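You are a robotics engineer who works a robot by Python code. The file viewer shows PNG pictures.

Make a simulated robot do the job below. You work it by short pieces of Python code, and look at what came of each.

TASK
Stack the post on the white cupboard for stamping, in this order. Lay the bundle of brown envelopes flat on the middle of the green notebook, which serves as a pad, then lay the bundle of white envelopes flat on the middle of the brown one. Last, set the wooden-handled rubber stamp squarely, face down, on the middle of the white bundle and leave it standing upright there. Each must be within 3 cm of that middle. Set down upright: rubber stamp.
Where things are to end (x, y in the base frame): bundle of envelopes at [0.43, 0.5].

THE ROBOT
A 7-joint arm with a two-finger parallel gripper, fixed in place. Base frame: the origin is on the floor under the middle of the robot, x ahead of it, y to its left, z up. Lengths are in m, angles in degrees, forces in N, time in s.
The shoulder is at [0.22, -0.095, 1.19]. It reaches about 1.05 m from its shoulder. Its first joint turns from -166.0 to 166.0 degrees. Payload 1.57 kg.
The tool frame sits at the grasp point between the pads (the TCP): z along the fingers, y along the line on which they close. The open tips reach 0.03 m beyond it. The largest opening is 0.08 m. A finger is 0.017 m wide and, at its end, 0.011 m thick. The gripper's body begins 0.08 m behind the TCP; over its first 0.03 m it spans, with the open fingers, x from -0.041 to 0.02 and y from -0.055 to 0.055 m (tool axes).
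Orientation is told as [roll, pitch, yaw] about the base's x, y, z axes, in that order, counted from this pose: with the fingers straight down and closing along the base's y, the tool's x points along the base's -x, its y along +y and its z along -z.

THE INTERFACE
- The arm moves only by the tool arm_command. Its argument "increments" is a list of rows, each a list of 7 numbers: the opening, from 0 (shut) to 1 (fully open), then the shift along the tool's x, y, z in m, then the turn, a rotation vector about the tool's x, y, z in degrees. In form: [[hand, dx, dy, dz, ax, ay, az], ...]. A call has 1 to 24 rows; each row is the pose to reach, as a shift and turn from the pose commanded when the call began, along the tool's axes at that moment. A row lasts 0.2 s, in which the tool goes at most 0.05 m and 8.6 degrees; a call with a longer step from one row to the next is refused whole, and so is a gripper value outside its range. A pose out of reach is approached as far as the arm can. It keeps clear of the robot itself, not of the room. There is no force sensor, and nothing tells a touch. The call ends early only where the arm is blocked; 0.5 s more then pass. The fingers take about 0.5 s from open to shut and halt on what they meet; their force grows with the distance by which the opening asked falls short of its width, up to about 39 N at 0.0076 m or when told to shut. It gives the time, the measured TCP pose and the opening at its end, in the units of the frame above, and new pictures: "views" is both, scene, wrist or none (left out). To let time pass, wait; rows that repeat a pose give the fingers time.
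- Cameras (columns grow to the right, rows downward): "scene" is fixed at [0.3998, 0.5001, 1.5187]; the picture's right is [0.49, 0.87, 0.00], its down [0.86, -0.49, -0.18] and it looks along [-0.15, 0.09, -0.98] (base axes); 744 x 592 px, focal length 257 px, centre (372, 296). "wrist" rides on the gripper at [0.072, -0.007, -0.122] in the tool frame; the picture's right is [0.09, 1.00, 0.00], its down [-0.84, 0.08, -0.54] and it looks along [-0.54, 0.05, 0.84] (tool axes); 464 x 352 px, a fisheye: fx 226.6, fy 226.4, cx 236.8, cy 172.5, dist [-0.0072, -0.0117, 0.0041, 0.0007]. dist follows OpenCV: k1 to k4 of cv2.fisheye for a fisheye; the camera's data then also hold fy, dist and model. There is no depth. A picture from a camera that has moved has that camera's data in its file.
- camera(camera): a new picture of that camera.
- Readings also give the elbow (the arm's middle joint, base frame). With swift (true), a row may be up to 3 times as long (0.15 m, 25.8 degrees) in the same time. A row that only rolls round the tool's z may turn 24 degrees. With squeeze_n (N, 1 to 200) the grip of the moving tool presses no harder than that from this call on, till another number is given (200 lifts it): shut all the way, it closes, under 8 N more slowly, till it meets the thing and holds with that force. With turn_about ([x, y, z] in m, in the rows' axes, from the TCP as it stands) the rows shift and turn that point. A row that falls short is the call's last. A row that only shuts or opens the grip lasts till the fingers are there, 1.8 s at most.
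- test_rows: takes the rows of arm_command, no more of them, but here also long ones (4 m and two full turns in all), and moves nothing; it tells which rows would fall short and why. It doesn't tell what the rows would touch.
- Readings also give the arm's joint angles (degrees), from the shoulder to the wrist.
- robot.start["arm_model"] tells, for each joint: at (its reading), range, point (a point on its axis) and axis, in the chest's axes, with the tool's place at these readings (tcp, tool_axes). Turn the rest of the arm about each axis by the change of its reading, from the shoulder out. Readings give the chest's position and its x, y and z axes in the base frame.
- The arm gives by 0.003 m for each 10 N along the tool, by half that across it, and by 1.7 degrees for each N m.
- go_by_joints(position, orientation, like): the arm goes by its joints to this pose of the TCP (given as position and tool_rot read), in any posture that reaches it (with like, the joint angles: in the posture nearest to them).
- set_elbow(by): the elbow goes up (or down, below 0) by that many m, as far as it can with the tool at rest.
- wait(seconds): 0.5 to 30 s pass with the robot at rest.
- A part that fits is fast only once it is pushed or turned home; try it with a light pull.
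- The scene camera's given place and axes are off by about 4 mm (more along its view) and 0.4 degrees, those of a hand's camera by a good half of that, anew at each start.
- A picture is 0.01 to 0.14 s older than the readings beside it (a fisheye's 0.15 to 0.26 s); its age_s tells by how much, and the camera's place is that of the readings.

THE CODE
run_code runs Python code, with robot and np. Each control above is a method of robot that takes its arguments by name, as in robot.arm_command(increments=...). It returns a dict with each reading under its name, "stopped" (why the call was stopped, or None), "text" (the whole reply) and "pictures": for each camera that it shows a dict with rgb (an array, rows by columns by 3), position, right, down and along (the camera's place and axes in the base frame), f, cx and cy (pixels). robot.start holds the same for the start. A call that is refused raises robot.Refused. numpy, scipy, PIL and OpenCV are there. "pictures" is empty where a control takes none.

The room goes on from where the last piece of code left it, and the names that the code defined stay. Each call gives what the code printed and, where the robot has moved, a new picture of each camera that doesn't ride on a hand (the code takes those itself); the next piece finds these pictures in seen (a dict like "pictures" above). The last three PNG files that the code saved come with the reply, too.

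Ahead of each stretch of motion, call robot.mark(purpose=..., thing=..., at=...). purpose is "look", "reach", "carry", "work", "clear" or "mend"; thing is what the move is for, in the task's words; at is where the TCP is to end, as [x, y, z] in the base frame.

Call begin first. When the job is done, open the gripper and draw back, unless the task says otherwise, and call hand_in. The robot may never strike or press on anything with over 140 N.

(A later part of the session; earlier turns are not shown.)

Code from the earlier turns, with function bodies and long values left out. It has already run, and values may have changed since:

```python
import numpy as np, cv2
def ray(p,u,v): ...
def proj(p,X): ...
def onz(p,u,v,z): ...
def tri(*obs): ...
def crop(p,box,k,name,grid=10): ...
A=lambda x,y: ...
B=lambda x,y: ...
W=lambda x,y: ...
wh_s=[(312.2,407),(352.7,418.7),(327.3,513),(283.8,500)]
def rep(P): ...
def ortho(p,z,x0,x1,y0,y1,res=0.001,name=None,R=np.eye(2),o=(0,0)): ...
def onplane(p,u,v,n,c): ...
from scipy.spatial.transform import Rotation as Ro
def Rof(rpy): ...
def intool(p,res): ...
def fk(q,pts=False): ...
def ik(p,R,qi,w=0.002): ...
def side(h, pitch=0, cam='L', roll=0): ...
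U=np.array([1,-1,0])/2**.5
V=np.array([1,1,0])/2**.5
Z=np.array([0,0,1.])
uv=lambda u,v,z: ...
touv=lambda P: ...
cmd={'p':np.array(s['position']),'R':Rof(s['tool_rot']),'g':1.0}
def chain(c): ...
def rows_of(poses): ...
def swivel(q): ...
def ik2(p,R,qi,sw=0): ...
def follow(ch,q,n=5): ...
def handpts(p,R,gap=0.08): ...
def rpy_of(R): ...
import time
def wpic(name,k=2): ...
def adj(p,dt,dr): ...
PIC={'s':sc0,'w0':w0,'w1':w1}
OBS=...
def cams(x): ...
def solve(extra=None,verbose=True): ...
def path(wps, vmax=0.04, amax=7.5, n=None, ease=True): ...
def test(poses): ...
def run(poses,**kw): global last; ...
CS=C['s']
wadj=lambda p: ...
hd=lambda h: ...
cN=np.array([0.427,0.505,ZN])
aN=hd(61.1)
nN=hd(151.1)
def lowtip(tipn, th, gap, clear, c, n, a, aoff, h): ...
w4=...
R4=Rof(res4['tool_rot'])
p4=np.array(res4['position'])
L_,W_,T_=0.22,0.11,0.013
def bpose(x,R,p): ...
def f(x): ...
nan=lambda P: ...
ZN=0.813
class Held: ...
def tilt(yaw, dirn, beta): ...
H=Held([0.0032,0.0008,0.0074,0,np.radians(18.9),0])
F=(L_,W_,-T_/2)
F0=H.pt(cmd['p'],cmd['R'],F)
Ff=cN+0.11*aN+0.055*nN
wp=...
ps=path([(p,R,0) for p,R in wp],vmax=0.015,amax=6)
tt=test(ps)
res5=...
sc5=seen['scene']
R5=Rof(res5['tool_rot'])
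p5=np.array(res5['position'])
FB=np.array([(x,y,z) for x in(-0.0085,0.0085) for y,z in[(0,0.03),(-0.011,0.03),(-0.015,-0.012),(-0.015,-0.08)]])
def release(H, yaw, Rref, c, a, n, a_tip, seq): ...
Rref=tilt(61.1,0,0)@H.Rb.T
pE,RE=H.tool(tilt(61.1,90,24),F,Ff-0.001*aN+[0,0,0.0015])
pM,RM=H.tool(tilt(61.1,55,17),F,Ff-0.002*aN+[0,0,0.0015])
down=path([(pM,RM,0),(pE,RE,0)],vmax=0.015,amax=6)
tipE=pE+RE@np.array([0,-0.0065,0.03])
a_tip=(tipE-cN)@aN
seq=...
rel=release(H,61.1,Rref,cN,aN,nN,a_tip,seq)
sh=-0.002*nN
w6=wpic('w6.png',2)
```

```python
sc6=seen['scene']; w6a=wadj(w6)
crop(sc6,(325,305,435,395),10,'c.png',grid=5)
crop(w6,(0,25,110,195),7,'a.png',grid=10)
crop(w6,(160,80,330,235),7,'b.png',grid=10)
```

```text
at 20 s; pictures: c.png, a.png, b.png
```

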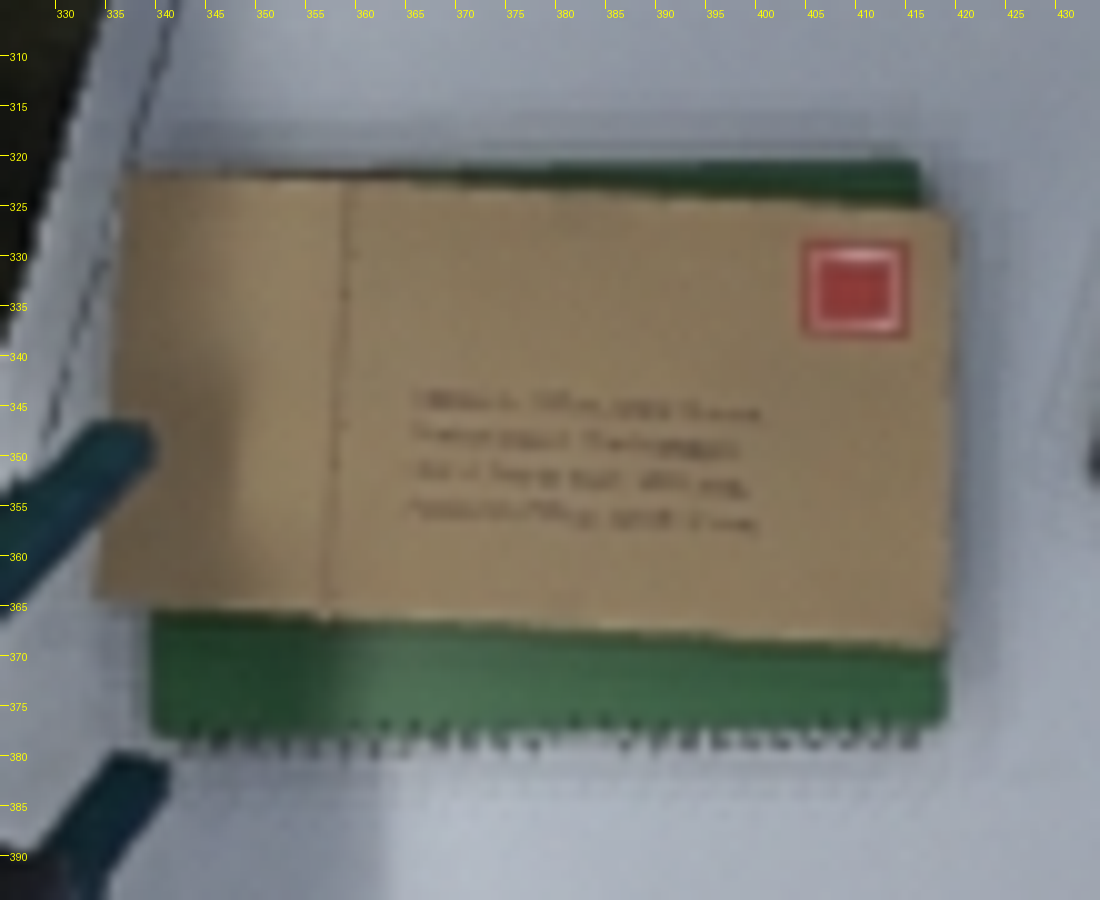

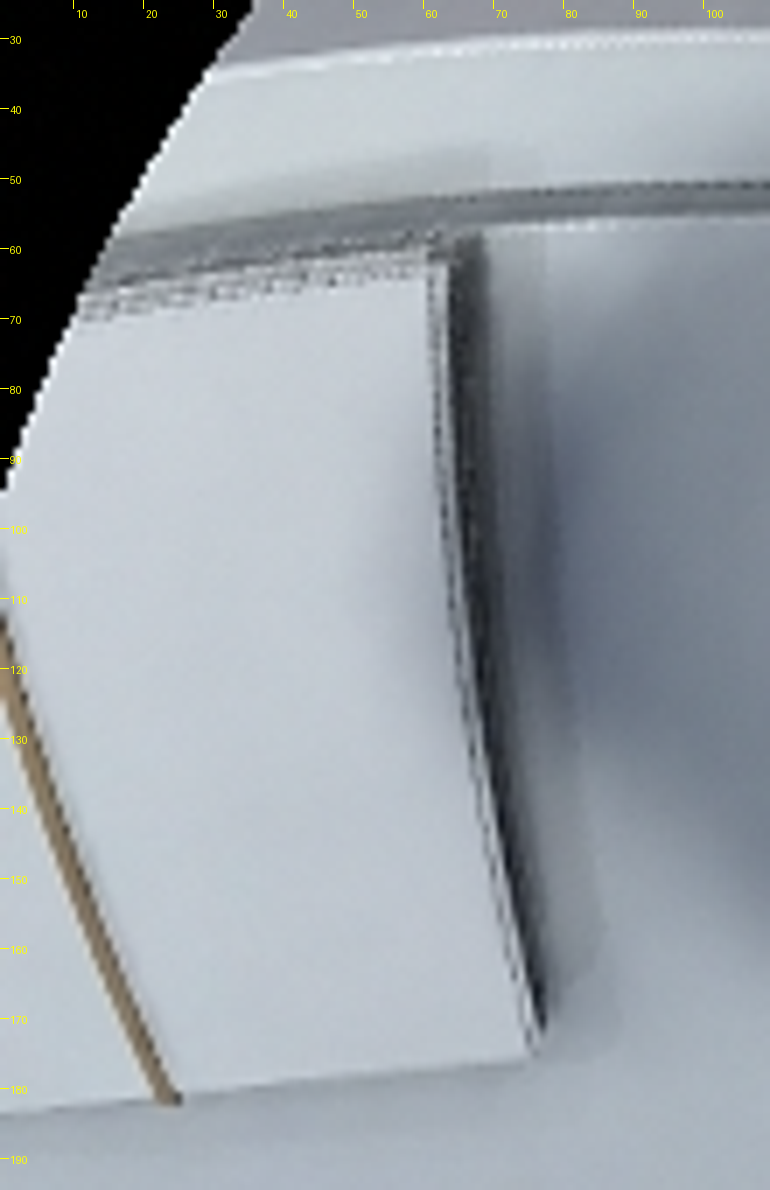

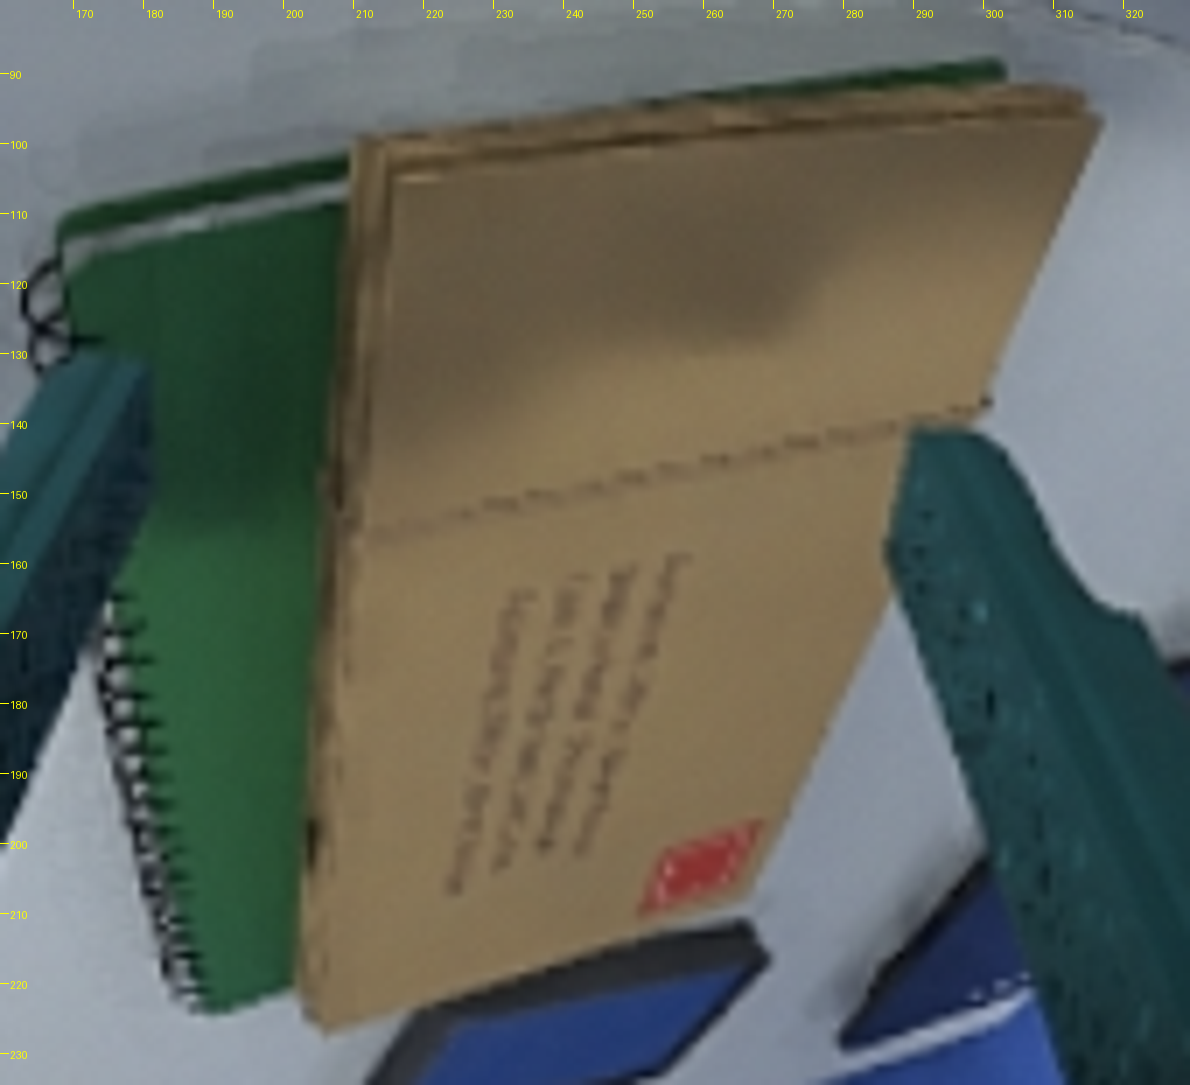

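```python
PIC['w4']=w4; PIC['w6']=w6
OBS['nb4']={'s':(339.6,377.6),'w4':(121.5,152),'w6':(169.5,117)}
OBS['nb1']={'s':(339.8,321.5),'w0':(174.3,180.8),'w4':(221.3,104.3)}
OBS['nb3']={'s':(419.3,376.6),'w6':(187.5,224.3)}
OBS['B1']={'s':(336.7,322),'w6':(317,97)}; OBS['B2']={'s':(420.2,325.7),'w6':(266.3,207.8)}; OBS['B3']={'s':(419,369.3),'w6':(206,227.3)}; OBS['B4']={'s':(333.8,364.3),'w6':(215.5,105.3)}
OBS['Wh1']={'s':(312.2,407),'w6':(60.5,64.5)}; OBS['Wh2']={'s':(352.7,418.7),'w6':(74.5,176)}; OBS['Whband']={'s':(346.3,444.3),'w6':(23.5,181)}
OBS['doorFL']['w4']=(277,104); OBS['doorFL']['w6']=(403.5,109.5)
def extra(X):
    z1=np.array([X[k][2] for k in('B1','B2','B3','B4')]); z2=np.array([X[k][2] for k in('Wh1','Wh2','Whband')])
    return np.r_[(z1-z1.mean())/0.0007,(z2-z2.mean())/0.0007]
xc,X,C=solve(extra); CS=C['s']
BR=np.array([X[k] for k in('B1','B2','B3','B4')]); rep(BR)
NB=np.array([X[k] for k in('nb1','nb2','nb3','nb4')]); rep(NB)
zW=X['Wh1'][2]
WH=np.array([onz(CS,*q,zW) for q in wh_s]); rep(WH); print(touv(WH))
print('white bottom',touv(onplane(C['w6'],64.5,57.5,V,X['Wh1']@V)))
for q in [(35,34),(70,31),(105,30)]: print('door front',touv(onz(C['w6'],*q,0.800)))
for q in [(75,57),(105,55)]: print('top front',touv(onz(C['w6'],*q,0.8025)))
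for q in [(307.5,394.5),(287.5,460),(270,519),(253,583)]: print('front',touv(onz(CS,*q,0.80)))
```

```text
cost 38.099182691563385 scene [0.0004 0.001  0.0006] [-0.4684 -0.0499  0.1358] wrist [ 0.0028  0.0005 -0.0033] [ 0.059   0.0708 -0.2   ] 0.02530632720345988
bFL [-0.4681  0.522   0.815 ] {'s': [0.2, 0.1], 'w0': [0.5, -0.0], 'w1': [-0.4, -0.1], 'w2': [0.2, 0.2]}
bBL [-0.4678  0.6341  0.8152] {'s': [0.0, 0.3], 'w0': [0.2, -0.2], 'w1': [0.3, 0.2], 'w2': [-0.2, -0.1]}
bBR [-0.2443  0.6333  0.815 ] {'s': [-0.3, -0.4], 'w0': [-1.2, 0.3], 'w1': [0.3, -1.4]}
bFR [-0.2482  0.5209  0.815 ] {'s': [-0.8, -1.9], 'w0': [0.0, 0.8]}
bandF [-0.4081  0.5221  0.8158] {'s': [0.1, -0.2], 'w0': [-0.6, 0.1], 'w1': [-0.1, -0.3], 'w2': [-0.3, 0.0]}
bandB [-0.4075  0.6346  0.8151] {'s': [-0.3, 0.7], 'w0': [-0.6, 0.0], 'w1': [0.4, -1.7]}
mark [-0.2738  0.6137  0.8152] {'s': [0.4, 0.0], 'w0': [0.4, -0.2], 'w1': [-0.1, 0.9]}
cupBL [-0.4495  0.9946  0.8015] {'s': [0.1, 0.3], 'w0': [0.1, -0.3], 'w1': [-0.1, 0.3], 'w2': [0.3, -0.2]}
doorFL [-0.4466  0.5127  0.8001] {'s': [0.9, 0.1], 'w0': [0.8, -0.4], 'w1': [-0.0, 0.2], 'w2': [0.1, 0.1], 'w4': [0.1, -0.3], 'w6': [-0.9, -0.2]}
nb1 [-0.0955  0.5401  0.8142] {'s': [0.8, -0.2], 'w0': [-0.7, 0.4], 'w4': [0.3, -0.1]}
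nb2 [-0.1527  0.7391  0.8146] {'s': [-0.1, -0.1], 'w0': [0.0, 0.3]}
nb4 [0.0472 0.5799 0.8151] {'s': [0.1, 0.1], 'w4': [-0.6, 0.3], 'w6': [0.8, -0.4]}
knob [0.0195 0.8887 0.8632] {'s': [-0.0, 0.0], 'w1': [-0.4, 0.2], 'w2': [0.3, -0.2]}
barL [0.103  0.3006 0.3983] {'s': [0.2, 0.0], 'w0': [-0.2, -0.1]}
barR [0.3156 0.0995 0.397 ] {'s': [0.0, 0.0], 'w0': [-0.0, -0.0]}
shelf [0.1052 0.3631 1.001 ] {'s': [-0.2, -0.1], 'w0': [0.3, 0.0]}
bFLb [-0.466   0.5254  0.8021] {'w1': [-0.0, 0.0], 'w2': [0.0, -0.0]}
nb3 [-0.0096  0.7822  0.8131] {'s': [0.1, 0.5], 'w6': [0.2, -0.1]}
B1 [-0.0911  0.5338  0.8304] {'s': [0.4, -0.2], 'w6': [-0.1, -0.2]}
B2 [-0.1397  0.7494  0.8299] {'s': [-0.2, -0.1], 'w6': [0.1, 0.4]}
B3 [-0.0322  0.7722  0.83  ] {'s': [-0.2, -1.1], 'w6': [-0.3, 0.3]}
B4 [0.017  0.5575 0.8301] {'s': [0.2, 0.2], 'w6': [0.0, -0.1]}
Wh1 [0.1368 0.5318 0.8168] {'s': [-0.4, 0.5], 'w6': [0.1, 0.1]}
Wh2 [0.1374 0.6419 0.817 ] {'s': [0.1, 1.1], 'w6': [0.2, -0.2]}
Whband [0.1966 0.6422 0.8168] {'s': [0.1, -0.4], 'w6': [-0.2, 0.1]}
[[0.313  0.4419 0.8304]
 [0.4311 0.6287 0.8299]
 [0.5232 0.5688 0.83  ]
 [0.4062 0.3822 0.8301]]
 sides [np.float64(0.221), np.float64(0.1099), np.float64(0.2202), np.float64(0.1106)] ang [np.float64(57.7), np.float64(-33.0), np.float64(-122.1), np.float64(147.4)] c [0.4184 0.5054 0.8301]
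[[0.3143 0.4494 0.8142]
 [0.4147 0.6306 0.8146]
 [0.5463 0.5599 0.8131]
 [0.4434 0.3767 0.8151]]
 sides [np.float64(0.207), np.float64(0.1494), np.float64(0.2102), np.float64(0.1481)] ang [np.float64(61.0), np.float64(-28.2), np.float64(-119.3), np.float64(150.6)] c [0.4297 0.5042 0.8143]
[[0.4723 0.2807 0.8168]
 [0.5487 0.3578 0.8168]
 [0.7057 0.2008 0.8168]
 [0.6284 0.1217 0.8168]]
 sides [np.float64(0.1086), np.float64(0.222), np.float64(0.1106), np.float64(0.2228)] ang [np.float64(45.2), np.float64(-45.0), np.float64(-134.4), np.float64(134.5)] c [0.5888 0.2402 0.8168]
[[0.1355 0.5325 0.8168]
 [0.135  0.641  0.8168]
 [0.357  0.641  0.8168]
 [0.3583 0.5304 0.8168]]
white bottom [0.1371 0.5318 0.8029]
door front [0.1626 0.5119 0.8   ]
door front [0.1343 0.5125 0.8   ]
door front [0.1077 0.5127 0.8   ]
top front [0.1287 0.5322 0.8025]
top front [0.1054 0.5315 0.8025]
front [0.1137 0.5084 0.8   ]
front [0.2793 0.5077 0.8   ]
front [0.4174 0.5084 0.8   ]
front [0.5557 0.5136 0.8   ]
at 20 s; pictures: none, as the robot has not moved
```

```python
ZT=0.8028; uW=0.2465
def hookpose(v,th=55,cl=0.004,u=uW):
    R=side(135,th,'L')
    g=np.array([(0,y,z) for y in np.linspace(-0.011,0.011,23) for z in np.linspace(-0.01,0.029,40)])@R.T
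    z0=ZT+cl-g[:,2].min(); m=g[:,2]+z0<0.817; uu=g[m]@U
    return uv(u-(uu.min()+uu.max())/2,v,z0),R,(uu.max()-uu.min())
ph0,Rh,wd=hookpose(0.659); ph1=hookpose(0.6035)[0]; print(touv(ph0),wd)
def pinch(h,back=0.0,dz=0,vn=0.485,u=uW):
    R=side(h,0,'L'); tipv=0.512-0.004-0.0085*abs(np.sin(np.radians(h-45)))
    mid=uv(u,(vn+tipv)/2,0.8105); tip=mid+R[:,2]*((tipv-vn)/2/(R[:,2]@V))
    return tip-R[:,2]*(0.03+back)+Z*dz,R
pre=[(uv(0.15,0.62,0.885),side(125,57,'L'),0.3),(ph0+[0,0,0.035],Rh,0),(ph0,Rh,0),(ph1,Rh,0),(ph1+uv(0,0.004,0.04),side(130,50,'L'),0.3)]
for h in (50,60,70,80,90):
    p,R=pinch(h); pb,_=pinch(h,0.045)
    ch=pre+[(uv(0.26,0.52,0.885),side((130+h)/2+5,27,'L'),0.6),(pb+[0,0,0.035],side(h+4,7,'L'),0.6),(pb,R,0.6),(p,R,0.6),(p+[0,0,0.08],R,0.0)]
    print(h,(pb-0.225*R[:,2]).round(3),robot.test_rows(increments=rows_of(ch))['text'])
print(last['elbow'])
```

```text
[0.2576 0.659  0.8369] 0.02080850198912541
50 [ 0.339 -0.045  0.81 ] every row is in reach
60 [ 0.38  -0.074  0.81 ] every row is in reach
70 [ 0.425 -0.096  0.81 ] every row is in reach
80 [ 0.473 -0.109  0.81 ] every row is in reach
90 [ 0.523 -0.113  0.81 ] every row is in reach
[0.1437, 0.3252, 1.2964]
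at 20 s; pictures: scene
```

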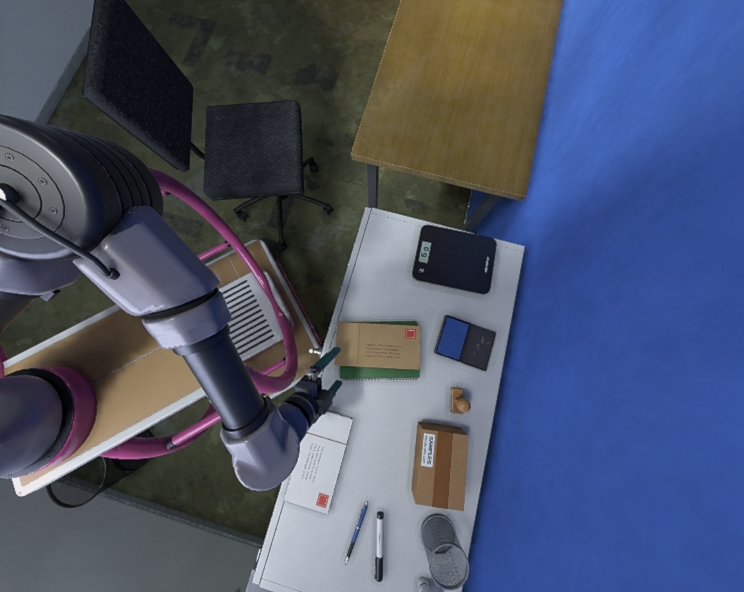

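```python
ps=path([(uv(0.13,0.61,0.90),side(123,57,'L'),0.3),(ph0+uv(-0.015,0,0.04),Rh,0),(ph0+[0,0,0.015],Rh,0),(ph0,Rh,0)],vmax=0.035)
tt=test(ps); print(len(ps),tt)
if 'every row' in tt:
    robot.mark(purpose='reach',thing='bundle of white envelopes',at=ph0.tolist())
    res7=run(ps); time.sleep(0.3); w7=wpic('w7.png',2)
```

```text
11 every row is in reach
t 23.1 uvz [0.2568 0.6597 0.8353] err [-0.0002  0.0011 -0.0016] [-0.3  0.   0.1] gap 0.0002 q [-65.6, 81.1, -55.8, 94.6, -51.1, -107.9, 141.7] stopped None
at 23 s; pictures: scene, w7.png
```

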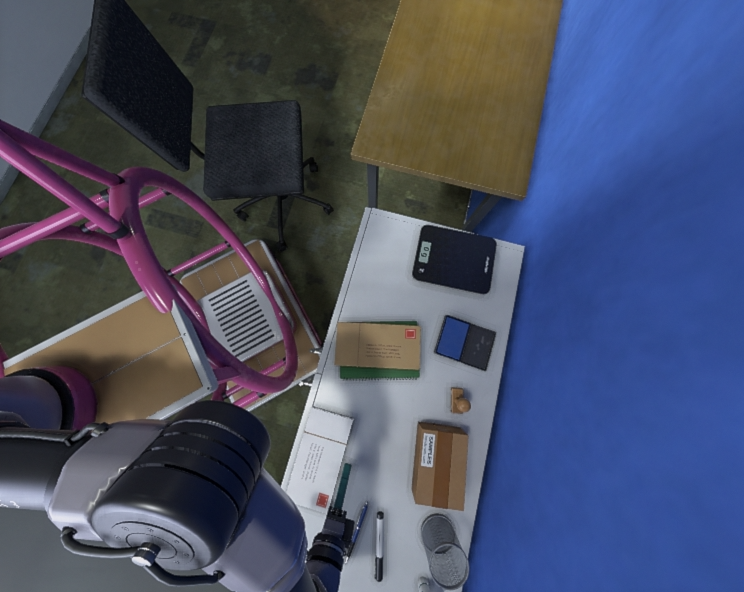

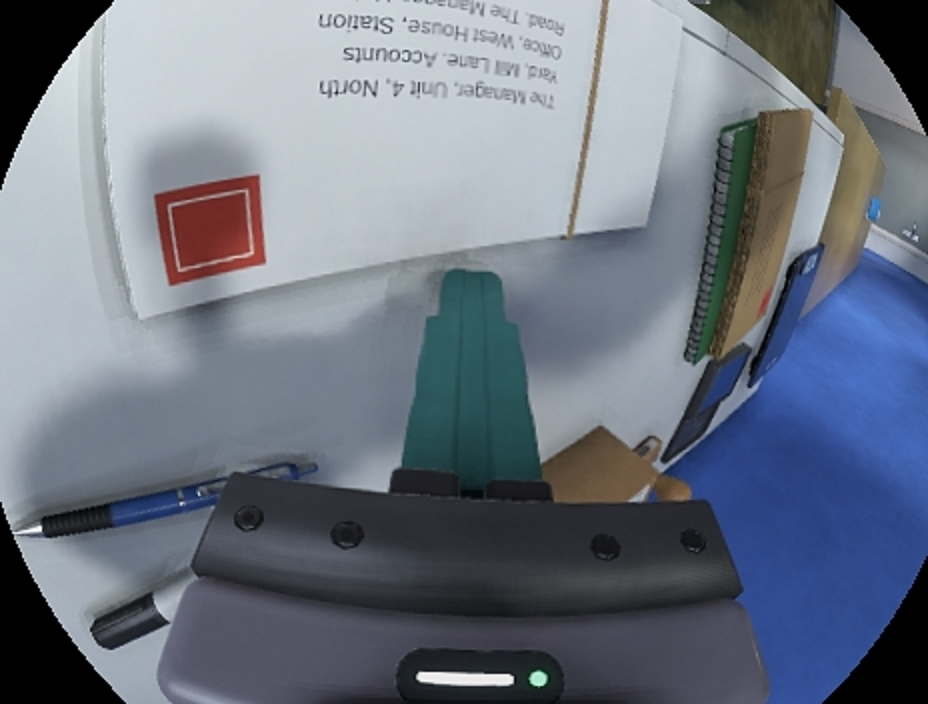

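```python
w7a=wadj(w7)
e1=touv(onz(w7a,*W(139,319),0.817)); e2=touv(onz(w7a,*W(646,226),0.817)); print(e1,e2,(e1+e2)/2)
vend=0.485+0.11+0.0085
ps=path([(ph1+[0,0,0.0005],Rh,0)],vmax=0.012); print(len(ps))
robot.mark(purpose='work',thing='bundle of white envelopes',at=ph1.tolist())
res8=run(ps); time.sleep(0.3); w8=wpic('w8.png',2)
```

```text
[0.353  0.6402 0.817 ] [0.1371 0.6401 0.817 ] [0.2451 0.6402 0.817 ]
7
t 24.8 uvz [0.258  0.6034 0.8372] err [ 0.0002 -0.0003 -0.0002] [-0.1  0.  -0. ] gap 0.0002 q [-68.1, 80.2, -56.4, 105.0, -49.8, -109.1, 134.5] stopped None
at 25 s; pictures: scene, w8.png
```

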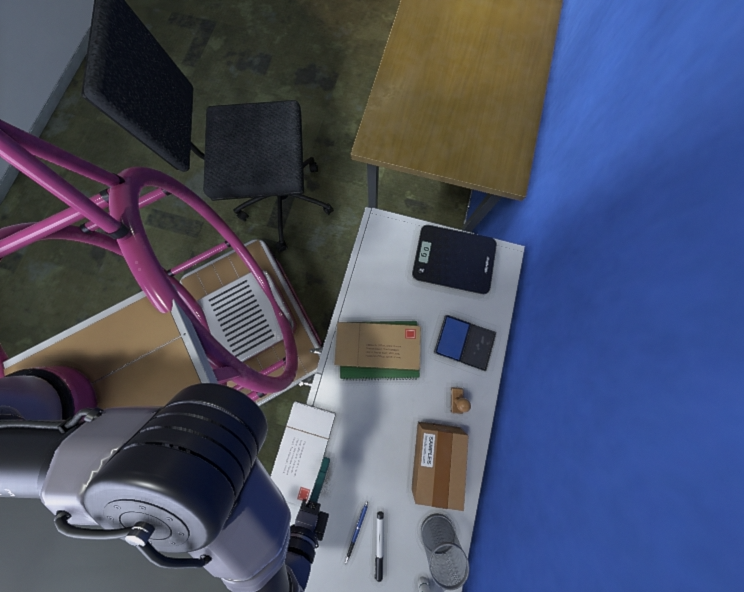

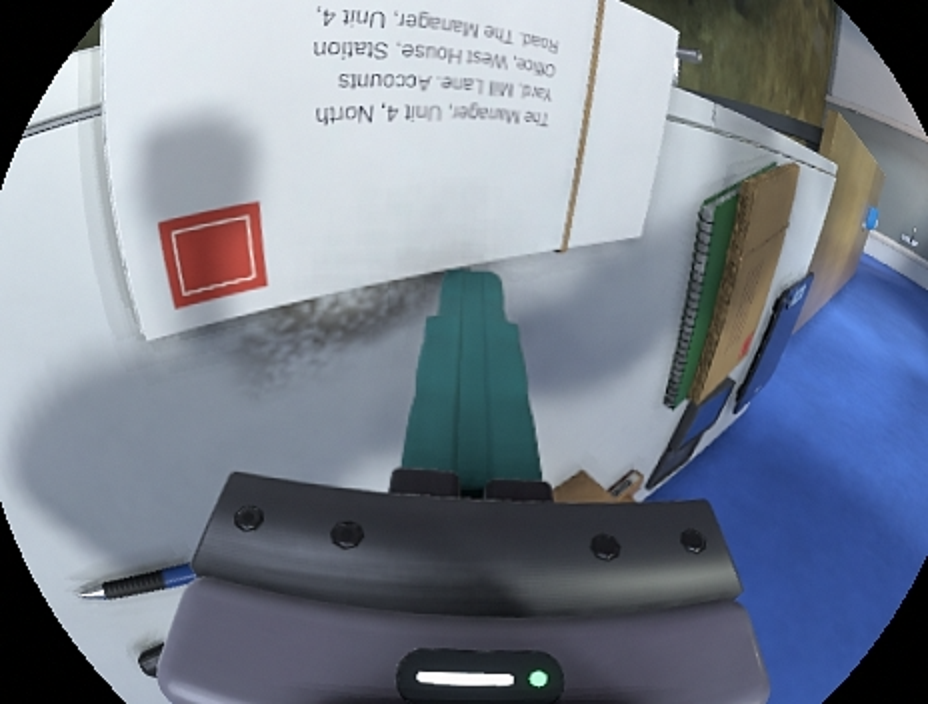

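```python
w8a=wadj(w8); sc8=seen['scene']
e1=touv(onz(w8a,*W(147,340),0.817)); e2=touv(onz(w8a,*W(641,235),0.817)); e3=touv(onz(w8a,*W(680,31),0.817)); print(e1,e2,e3)
uW=(e1[0]+e2[0])/2; vn=(e1[1]+e2[1])/2-0.11; print(uW,vn)
cB=BR.mean(0); cB[2]=0.829; aB=hd(57.8); nB=hd(-32.2)
for h in (70,78):
    p,R=pinch(h,vn=vn,u=uW); pb,_=pinch(h,0.04,vn=vn,u=uW)
    ch=[(ph1+uv(0,0.003,0.035),side(131,51,'L'),0.15),(uv(0.27,0.52,0.895),side(105,28,'L'),0.5),(pb+uv(0,-0.005,0.03),side(h+3,6,'L'),0.6),(pb,R,0.6)]
    app=path(ch,vmax=0.035)
    h2=h-77.2; Rp=Ro.from_rotvec(np.cross(Z,nB)*np.radians(24)).as_matrix()@side(h2,0,'L'); pp=cB-0.05*nB+[0,0,0.052]
    Rq=Ro.from_rotvec(np.cross(Z,nB)*np.radians(64)).as_matrix()@side(h2,0,'L')
    car=[(p,R,0.6),(p+uv(0.0,0.02,0.06),R,0),(np.array([0.60,0.27,0.93]),side(h-2,10,'L'),0),(np.array([0.58,0.44,0.96]),side(h-28,15,'L'),0),(np.array([0.48,0.52,0.95]),side(h-58,17,'L'),0),(pp+[0,0,0.02],Rp,0),(pp,Rp,0),(pp,Rq,1),(pp+[0,0,0.06],Rq,1),(np.array([0.635,0.615,0.93]),side(20,70,'L'),1),(np.array([0.635,0.615,0.87]),side(20,70,'L'),1)]
    print(h,len(app),robot.test_rows(increments=rows_of(ch+car))['text'])
    print([ (x[0]-0.225*x[1][:,2]).round(2).tolist() for x in car])
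for p,R,g in app:
    hp=touv(handpts(p,R,g*0.08)); m=hp[:,1]>vn-0.008
    print(touv(p),round(g,2),'lowest over the top',hp[m][:,2].min().round(3) if m.any() else None,'tip',hp[0].round(3))
```

```text
[0.3518 0.5919 0.817 ] [0.1363 0.5898 0.817 ] [0.1355 0.4826 0.817 ]
0.2440240577207894 0.48085652347138985
70 14 every row is in reach
[[0.44, -0.05, 0.81], [0.45, -0.04, 0.87], [0.52, 0.06, 0.97], [0.42, 0.29, 1.02], [0.27, 0.48, 1.02], [0.17, 0.55, 0.98], [0.17, 0.55, 0.96], [0.25, 0.5, 1.06], [0.25, 0.5, 1.12], [0.56, 0.59, 1.14], [0.56, 0.59, 1.08]]
78 13 every row is in reach
[[0.47, -0.06, 0.81], [0.48, -0.05, 0.87], [0.55, 0.06, 0.97], [0.44, 0.27, 1.02], [0.28, 0.45, 1.02], [0.16, 0.52, 0.98], [0.16, 0.52, 0.96], [0.24, 0.47, 1.05], [0.24, 0.47, 1.11], [0.56, 0.59, 1.14], [0.56, 0.59, 1.08]]
[0.2572 0.6053 0.8518] 0.06 lowest over the top 0.82 tip [0.25  0.605 0.82 ]
[0.258  0.6065 0.8726] 0.16 lowest over the top 0.838 tip [0.252 0.607 0.838]
[0.2623 0.5987 0.8811] 0.26 lowest over the top 0.845 tip [0.257 0.6   0.845]
[0.2658 0.5808 0.8876] 0.34 lowest over the top 0.849 tip [0.26  0.583 0.849]
[0.2683 0.5577 0.8921] 0.42 lowest over the top 0.852 tip [0.261 0.561 0.852]
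[0.2697 0.5341 0.8945] 0.47 lowest over the top 0.853 tip [0.261 0.539 0.853]
[0.27   0.5142 0.8947] 0.51 lowest over the top 0.853 tip [0.259 0.521 0.853]
[0.2707 0.4917 0.8891] 0.54 lowest over the top 0.848 tip [0.258 0.501 0.848]
[0.2719 0.4683 0.8779] 0.57 lowest over the top 0.837 tip [0.258 0.481 0.837]
[0.2733 0.4492 0.8623] 0.59 lowest over the top 0.89 tip [0.259 0.466 0.822]
[0.2746 0.4399 0.8439] 0.6 lowest over the top None tip [0.259 0.46  0.806]
[0.275  0.4418 0.8234] 0.6 lowest over the top None tip [0.259 0.465 0.787]
[0.2748 0.4447 0.8105] 0.6 lowest over the top None tip [0.258 0.47  0.776]
at 25 s; pictures: scene
```

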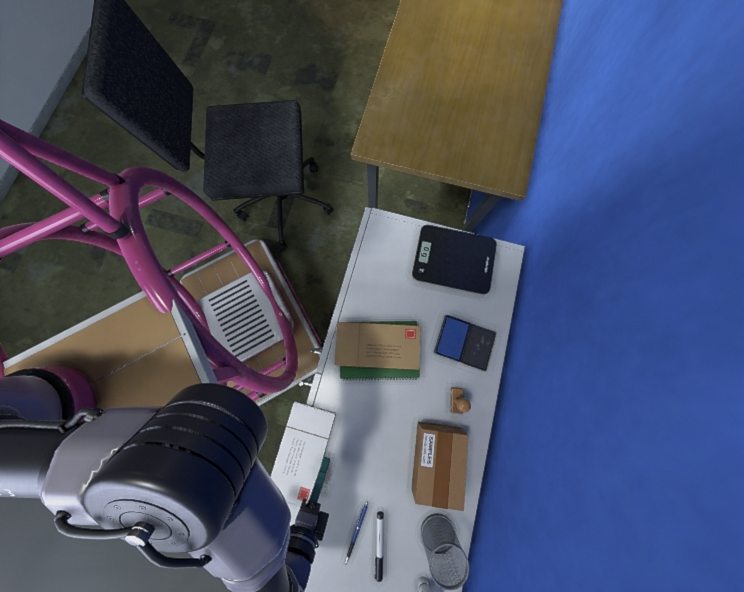

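```python
hW=75; vn=0.482; uW=0.2445
pp_,Rw=pinch(hW,vn=vn,u=uW); pb,_=pinch(hW,0.043,vn=vn,u=uW)
ch=[(ph1+uv(0,0.003,0.035),side(131,51,'L'),0.15),(uv(0.27,0.515,0.90),side(104,28,'L'),0.5),(pb+uv(0.002,-0.009,0.04),side(hW+5,7,'L'),0.6),(pb+[0,0,0.002],Rw,0.6)]
app=path(ch,vmax=0.035)
print([touv(handpts(p,R,g*0.08))[0].round(3).tolist() for p,R,g in app[-7:]])
tt=test(app); print(len(app),tt)
if 'every row' in tt:
    robot.mark(purpose='reach',thing='bundle of white envelopes',at=pp_.tolist())
    res9=run(app); time.sleep(0.3); w9=wpic('w9.png',3)
```

```text
[[0.259, 0.506, 0.856], [0.259, 0.486, 0.849], [0.26, 0.466, 0.838], [0.261, 0.454, 0.824], [0.262, 0.453, 0.809], [0.261, 0.461, 0.789], [0.26, 0.467, 0.778]]
14 every row is in reach
t 28.1 uvz [0.2746 0.4406 0.8126] err [-0.0001  0.0002  0.0001] [-0.2 -0.3  0.1] gap 0.0481 q [-9.6, 91.9, -6.4, 127.2, -17.5, -143.0, 111.4] stopped None
at 28 s; pictures: scene, w9.png
```

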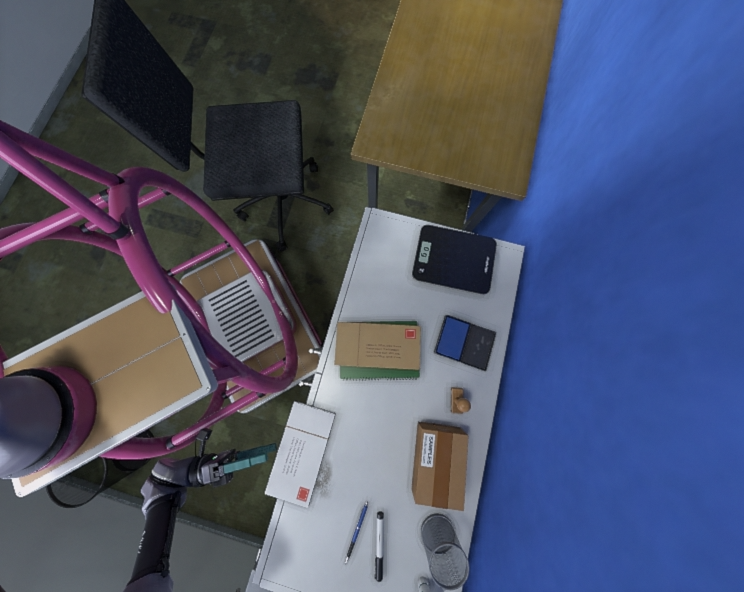

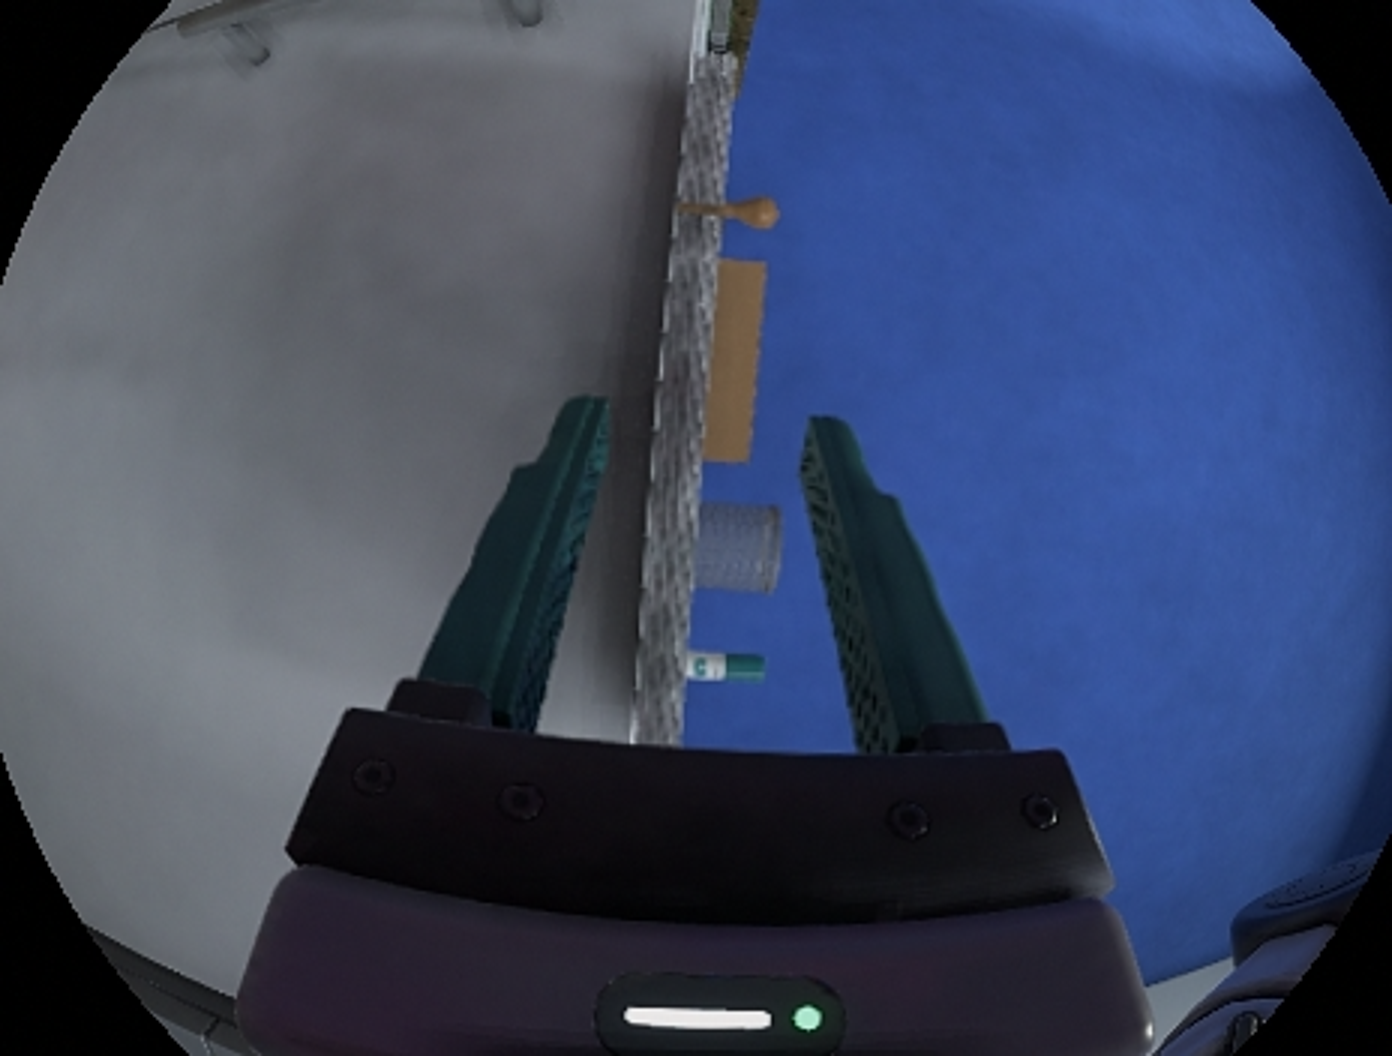

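```python
sc9=seen['scene']; w9a=wadj(w9)
for q in [(217,156),(235,156),(226,70),(240,70),(211,240),(228,240)]: print(q,touv(onplane(w9a,*q,V,vn)))
print('band',touv(onplane(w9a,233,70,V,vn)))
crop(sc9,(215,390,345,520),8,'c.png',grid=5)
crop(w9,(200,5,280,105),9,'a.png',grid=5)
print('knob',tri((CS,*B(855,139)),(w9a,253.3,70.3),(C['w1'],233,241),(C['w2'],237.5,238)))
```

```text
(217, 156) [0.2677 0.482  0.8009]
(235, 156) [0.2665 0.482  0.8157]
(226, 70) [0.1922 0.482  0.8017]
(240, 70) [0.191  0.482  0.8137]
(211, 240) [0.3401 0.482  0.8009]
(228, 240) [0.3389 0.482  0.8155]
band [0.1917 0.482  0.8077]
knob (array([0.6399, 0.615 , 0.863 ]), [np.float64(0.002255141907814622), np.float64(0.002552609310298569), np.float64(0.001422373753376717), np.float64(0.001309467015921088)])
at 28 s; pictures: c.png, a.png
```

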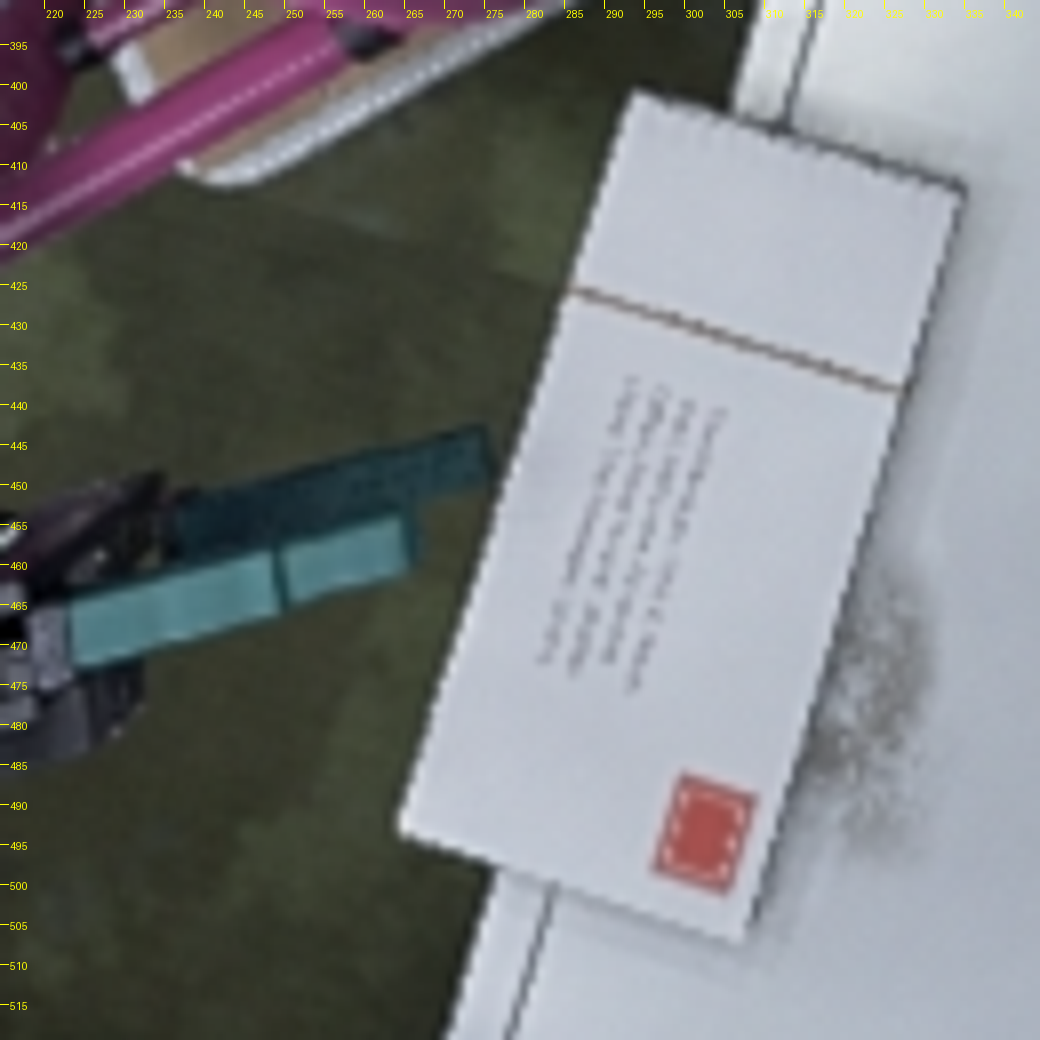

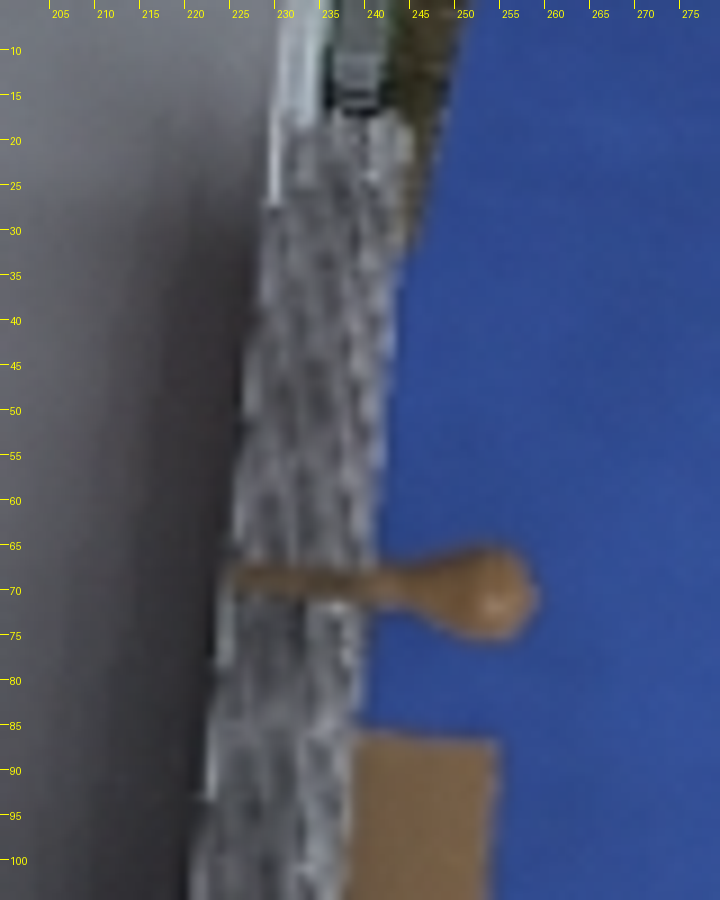

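```python
pgW,Rw=pinch(hW,vn=vn,u=0.244); pgW[2]=0.8095; print(touv(pgW),touv(pgW+Rw@np.array([-0.0085,0,0.03])))
ps=path([(pgW,Rw,0.5)],vmax=0.016)
run(ps+[(pgW,Rw,0.0)]); resgW=last
time.sleep(0.3); w10=wpic('w10.png',2)
```

```text
[0.2527 0.4778 0.8095] [0.2451 0.508  0.8095]
t 30.1 uvz [0.2523 0.4776 0.8082] err [-0.0004  0.0002 -0.0013] [-0.1  0.3  0.1] gap 0.013 q [-13.4, 90.7, -2.9, 125.3, -14.6, -139.1, 111.7] stopped None
at 30 s; pictures: scene, w10.png
```

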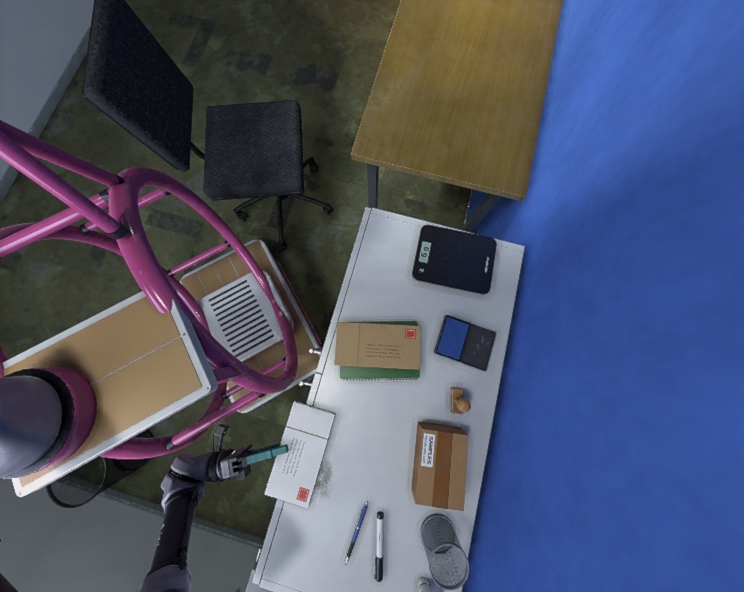

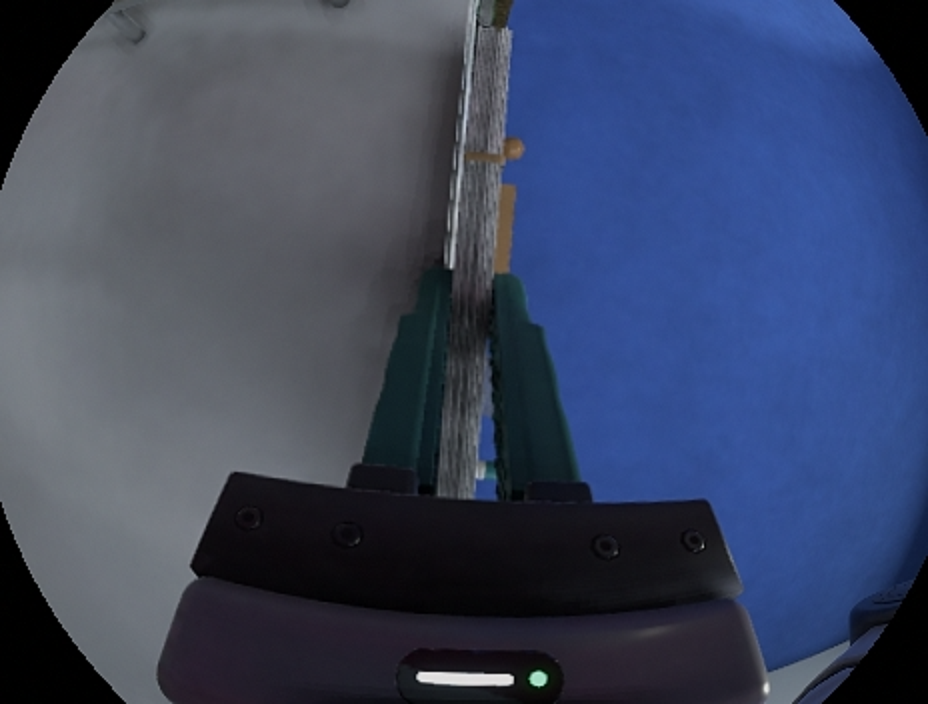

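```python
Rg_=Rof(resgW['tool_rot']); pg_=np.array(resgW['position'])
HW=Held([0]*6); Rwb=np.stack([U,V,Z],1)
HW.Rb=cmd['R'].T@Rwb; HW.o=cmd['R'].T@(uv(0.2445,0.482,pg_[2])-pg_); print(HW.o)
cW=cB+0.002*nB; FE=(0,W_,-T_/2)
pEW,REW=HW.tool(tilt(-122.2,90,24),FE,cW+0.055*nB+[0,0,0.0015])
def Rc(yaw,b): return tilt(yaw,90,b)@HW.Rb.T
wp=[(pgW+uv(0,0.004,0.035),Rw,0),(np.array([0.575,0.235,0.905]),Rc(-46,7),0),(np.array([0.60,0.43,0.95]),Rc(-68,13),0),(np.array([0.50,0.53,0.945]),Rc(-98,17),0),(pEW+[0.015,0.003,0.04],Rc(-119,22.5),0),(pEW+[0,0,0.008],REW,0)]
car=path(wp,vmax=0.04,amax=7)
for p,R,g in car:
    cs=np.array([HW.pt(p,R,(l,w,-T_/2)) for l in(-.11,.11) for w in(0,.11)]); wr=p-0.225*R[:,2]
    print(p.round(3),'low',cs[:,2].min().round(3),'wrist',wr.round(2),'shelf',np.linalg.norm(wr-np.clip(wr,[0.1,-0.2,0.96],[0.33,0.185,1.0])).round(3))
tt=test(car); print(len(car),tt)
if 'every row' in tt:
    robot.mark(purpose='carry',thing='bundle of white envelopes',at=pEW.tolist())
    res11=run(car); time.sleep(0.3); w11=wpic('w11.png',2)
```

```text
[0.0045 0.     0.0077]
[0.517 0.16  0.825] low 0.818 wrist [ 0.46 -0.06  0.82] shelf 0.187
[0.521 0.164 0.851] low 0.844 wrist [ 0.46 -0.05  0.85] shelf 0.172
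[0.541 0.184 0.876] low 0.865 wrist [ 0.48 -0.03  0.88] shelf 0.17
[0.566 0.216 0.896] low 0.878 wrist [ 0.51 -0.    0.92] shelf 0.182
[0.579 0.25  0.911] low 0.889 wrist [0.52 0.03 0.94] shelf 0.188
[0.587 0.289 0.923] low 0.898 wrist [0.52 0.08 0.95] shelf 0.185
[0.594 0.332 0.935] low 0.907 wrist [0.51 0.13 0.97] shelf 0.177
[0.599 0.374 0.943] low 0.914 wrist [0.49 0.18 0.98] shelf 0.165
[0.601 0.411 0.949] low 0.918 wrist [0.48 0.23 0.99] shelf 0.154
[0.598 0.438 0.95 ] low 0.917 wrist [0.46 0.27 0.99] shelf 0.153
[0.585 0.465 0.949] low 0.915 wrist [0.43 0.31 1.  ] shelf 0.159
[0.561 0.492 0.948] low 0.913 wrist [0.39 0.36 1.  ] shelf 0.182
[0.532 0.515 0.947] low 0.909 wrist [0.34 0.4  1.  ] shelf 0.22
[0.502 0.529 0.945] low 0.906 wrist [0.3  0.44 1.  ] shelf 0.258
[0.467 0.533 0.942] low 0.9 wrist [0.26 0.47 1.  ] shelf 0.287
[0.428 0.531 0.936] low 0.89 wrist [0.22 0.5  1.  ] shelf 0.31
[0.396 0.526 0.926] low 0.876 wrist [0.18 0.51 1.  ] shelf 0.327
[0.381 0.524 0.906] low 0.855 wrist [0.17 0.52 0.98] shelf 0.335
[0.376 0.523 0.891] low 0.838 wrist [0.17 0.52 0.97] shelf 0.337
19 every row is in reach
t 35.0 uvz [-0.1031  0.6361  0.8908] err [ 0.0006 -0.     -0.0002] [ 0.2  0.3 -0.1] gap 0.0129 q [-77.3, 73.2, 26.3, 86.2, 121.0, -112.7, 115.1] stopped None
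at 35 s; pictures: scene, w11.png
```

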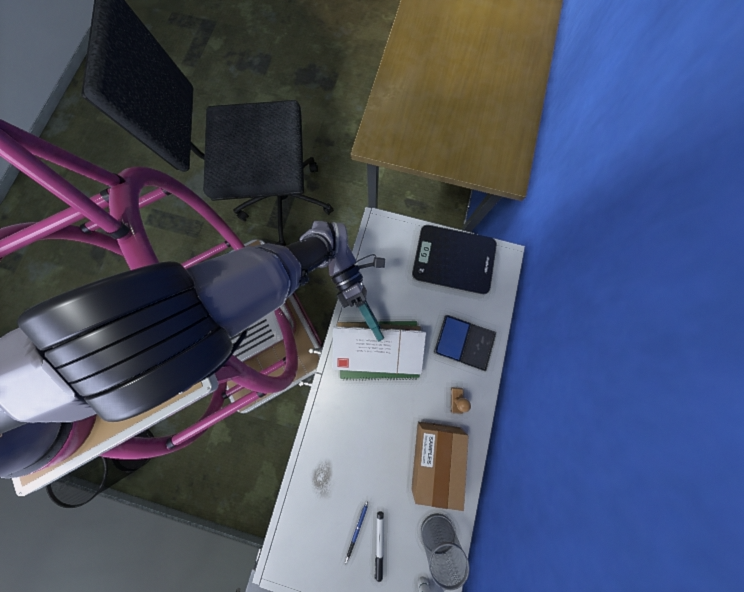

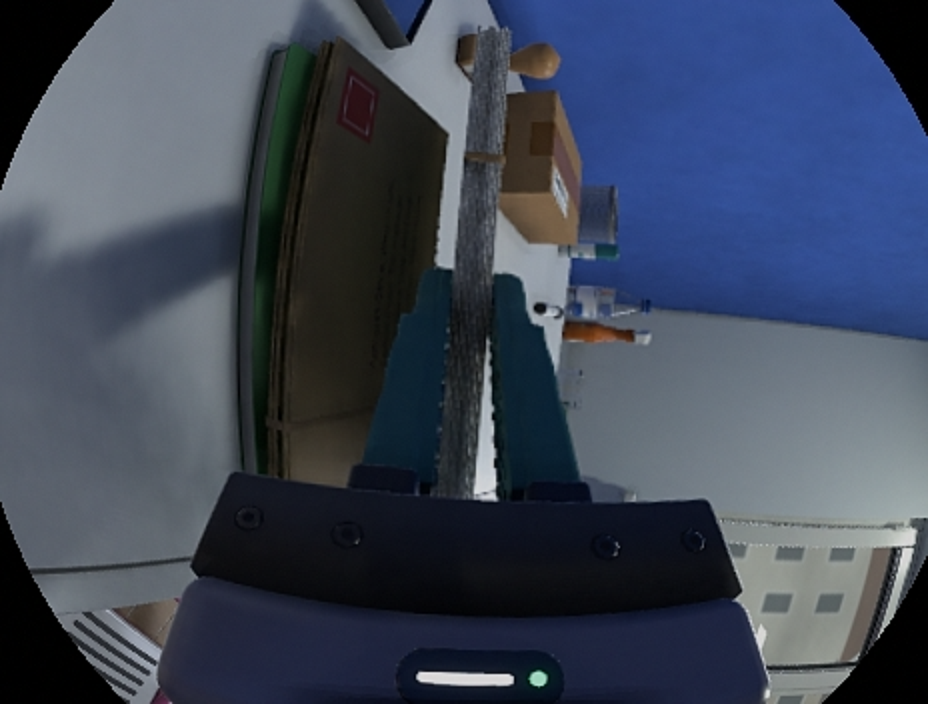

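```python
sc11=seen['scene']; w11a=wadj(w11); R11=Rof(res11['tool_rot']); p11=np.array(res11['position'])
crop(sc11,(320,300,440,395),9,'c.png',grid=5)
crop(w11,(120,0,300,130),6,'a.png',grid=10)
for l in [(-.11,0,T_/2),(.11,0,T_/2),(.11,W_,T_/2),(-.11,W_,T_/2)]: print(proj(CS,HW.pt(p11,R11,l)))
print(tri((CS,420.2,325.7),(w11a,*W(337,38)),(C['w6'],266.3,207.8)),tri((CS,419,369.3),(w11a,*W(448,132)),(C['w6'],206,227.3)))
RrefW=tilt(-122.2,0,0)@HW.Rb.T
tipE=pEW+REW@np.array([0,-0.0065,0.03]); a_tipW=(tipE-cW)@aB; print((tipE-cW)@nB,a_tipW)
seq=[(-0.040,24,0.056,0.003),(-0.043,32,0.07,0.003),(-0.048,40,0.08,0.003),(-0.054,48,0.08,0.003),(-0.061,54,0.08,0.003),(-0.068,58,0.08,0.005),(-0.076,60,0.08,0.025)]
relW=release(HW,0,RrefW,cW,aB,nB,a_tipW,seq)
print('pE',pEW)
for p,R,g in relW: print(p,g,'pad n',((p+R@np.array([0,-g*0.04,0.005])-cW)@nB).round(4),'up tip',(p+R@np.array([0,g*0.04,0.03]))[2].round(3))
print('finger clearance at opening',((FB+[0,-0.03,0])@REW.T+pEW)[:,2].min()-cW[2])
print(test([(pEW,REW,0)]+relW))
```

```text
[424.4815 331.1183]
[333.1276 327.5518]
[333.2253 368.5317]
[420.703  372.0357]
(array([0.431 , 0.6296, 0.8277]), [np.float64(0.0006743811168744832), np.float64(0.0012453435051143177), np.float64(0.001037029821755603)]) (array([0.5246, 0.5697, 0.8285]), [np.float64(0.002346313663461004), np.float64(0.001199171515728088), np.float64(0.0016015227794152554)])
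-0.02579333711995557 0.007204300472639795
pE [0.3763 0.5227 0.883 ]
[0.3716 0.5256 0.8799] 0.7 pad n -0.0598 up tip 0.895
[0.3766 0.5225 0.887 ] 0.8750000000000001 pad n -0.0614 up tip 0.903
[0.3802 0.5202 0.8905] 1.0 pad n -0.0646 up tip 0.904
[0.3807 0.5199 0.8886] 1.0 pad n -0.0685 up tip 0.896
[0.3788 0.5211 0.8864] 1.0 pad n -0.0737 up tip 0.889
[0.3755 0.5232 0.8867] 1.0 pad n -0.0795 up tip 0.886
[0.3699 0.5267 0.9057] 1.0 pad n -0.0868 up tip 0.903
finger clearance at opening 0.004225562245865233
every row is in reach
at 35 s; pictures: scene, c.png, a.png
```

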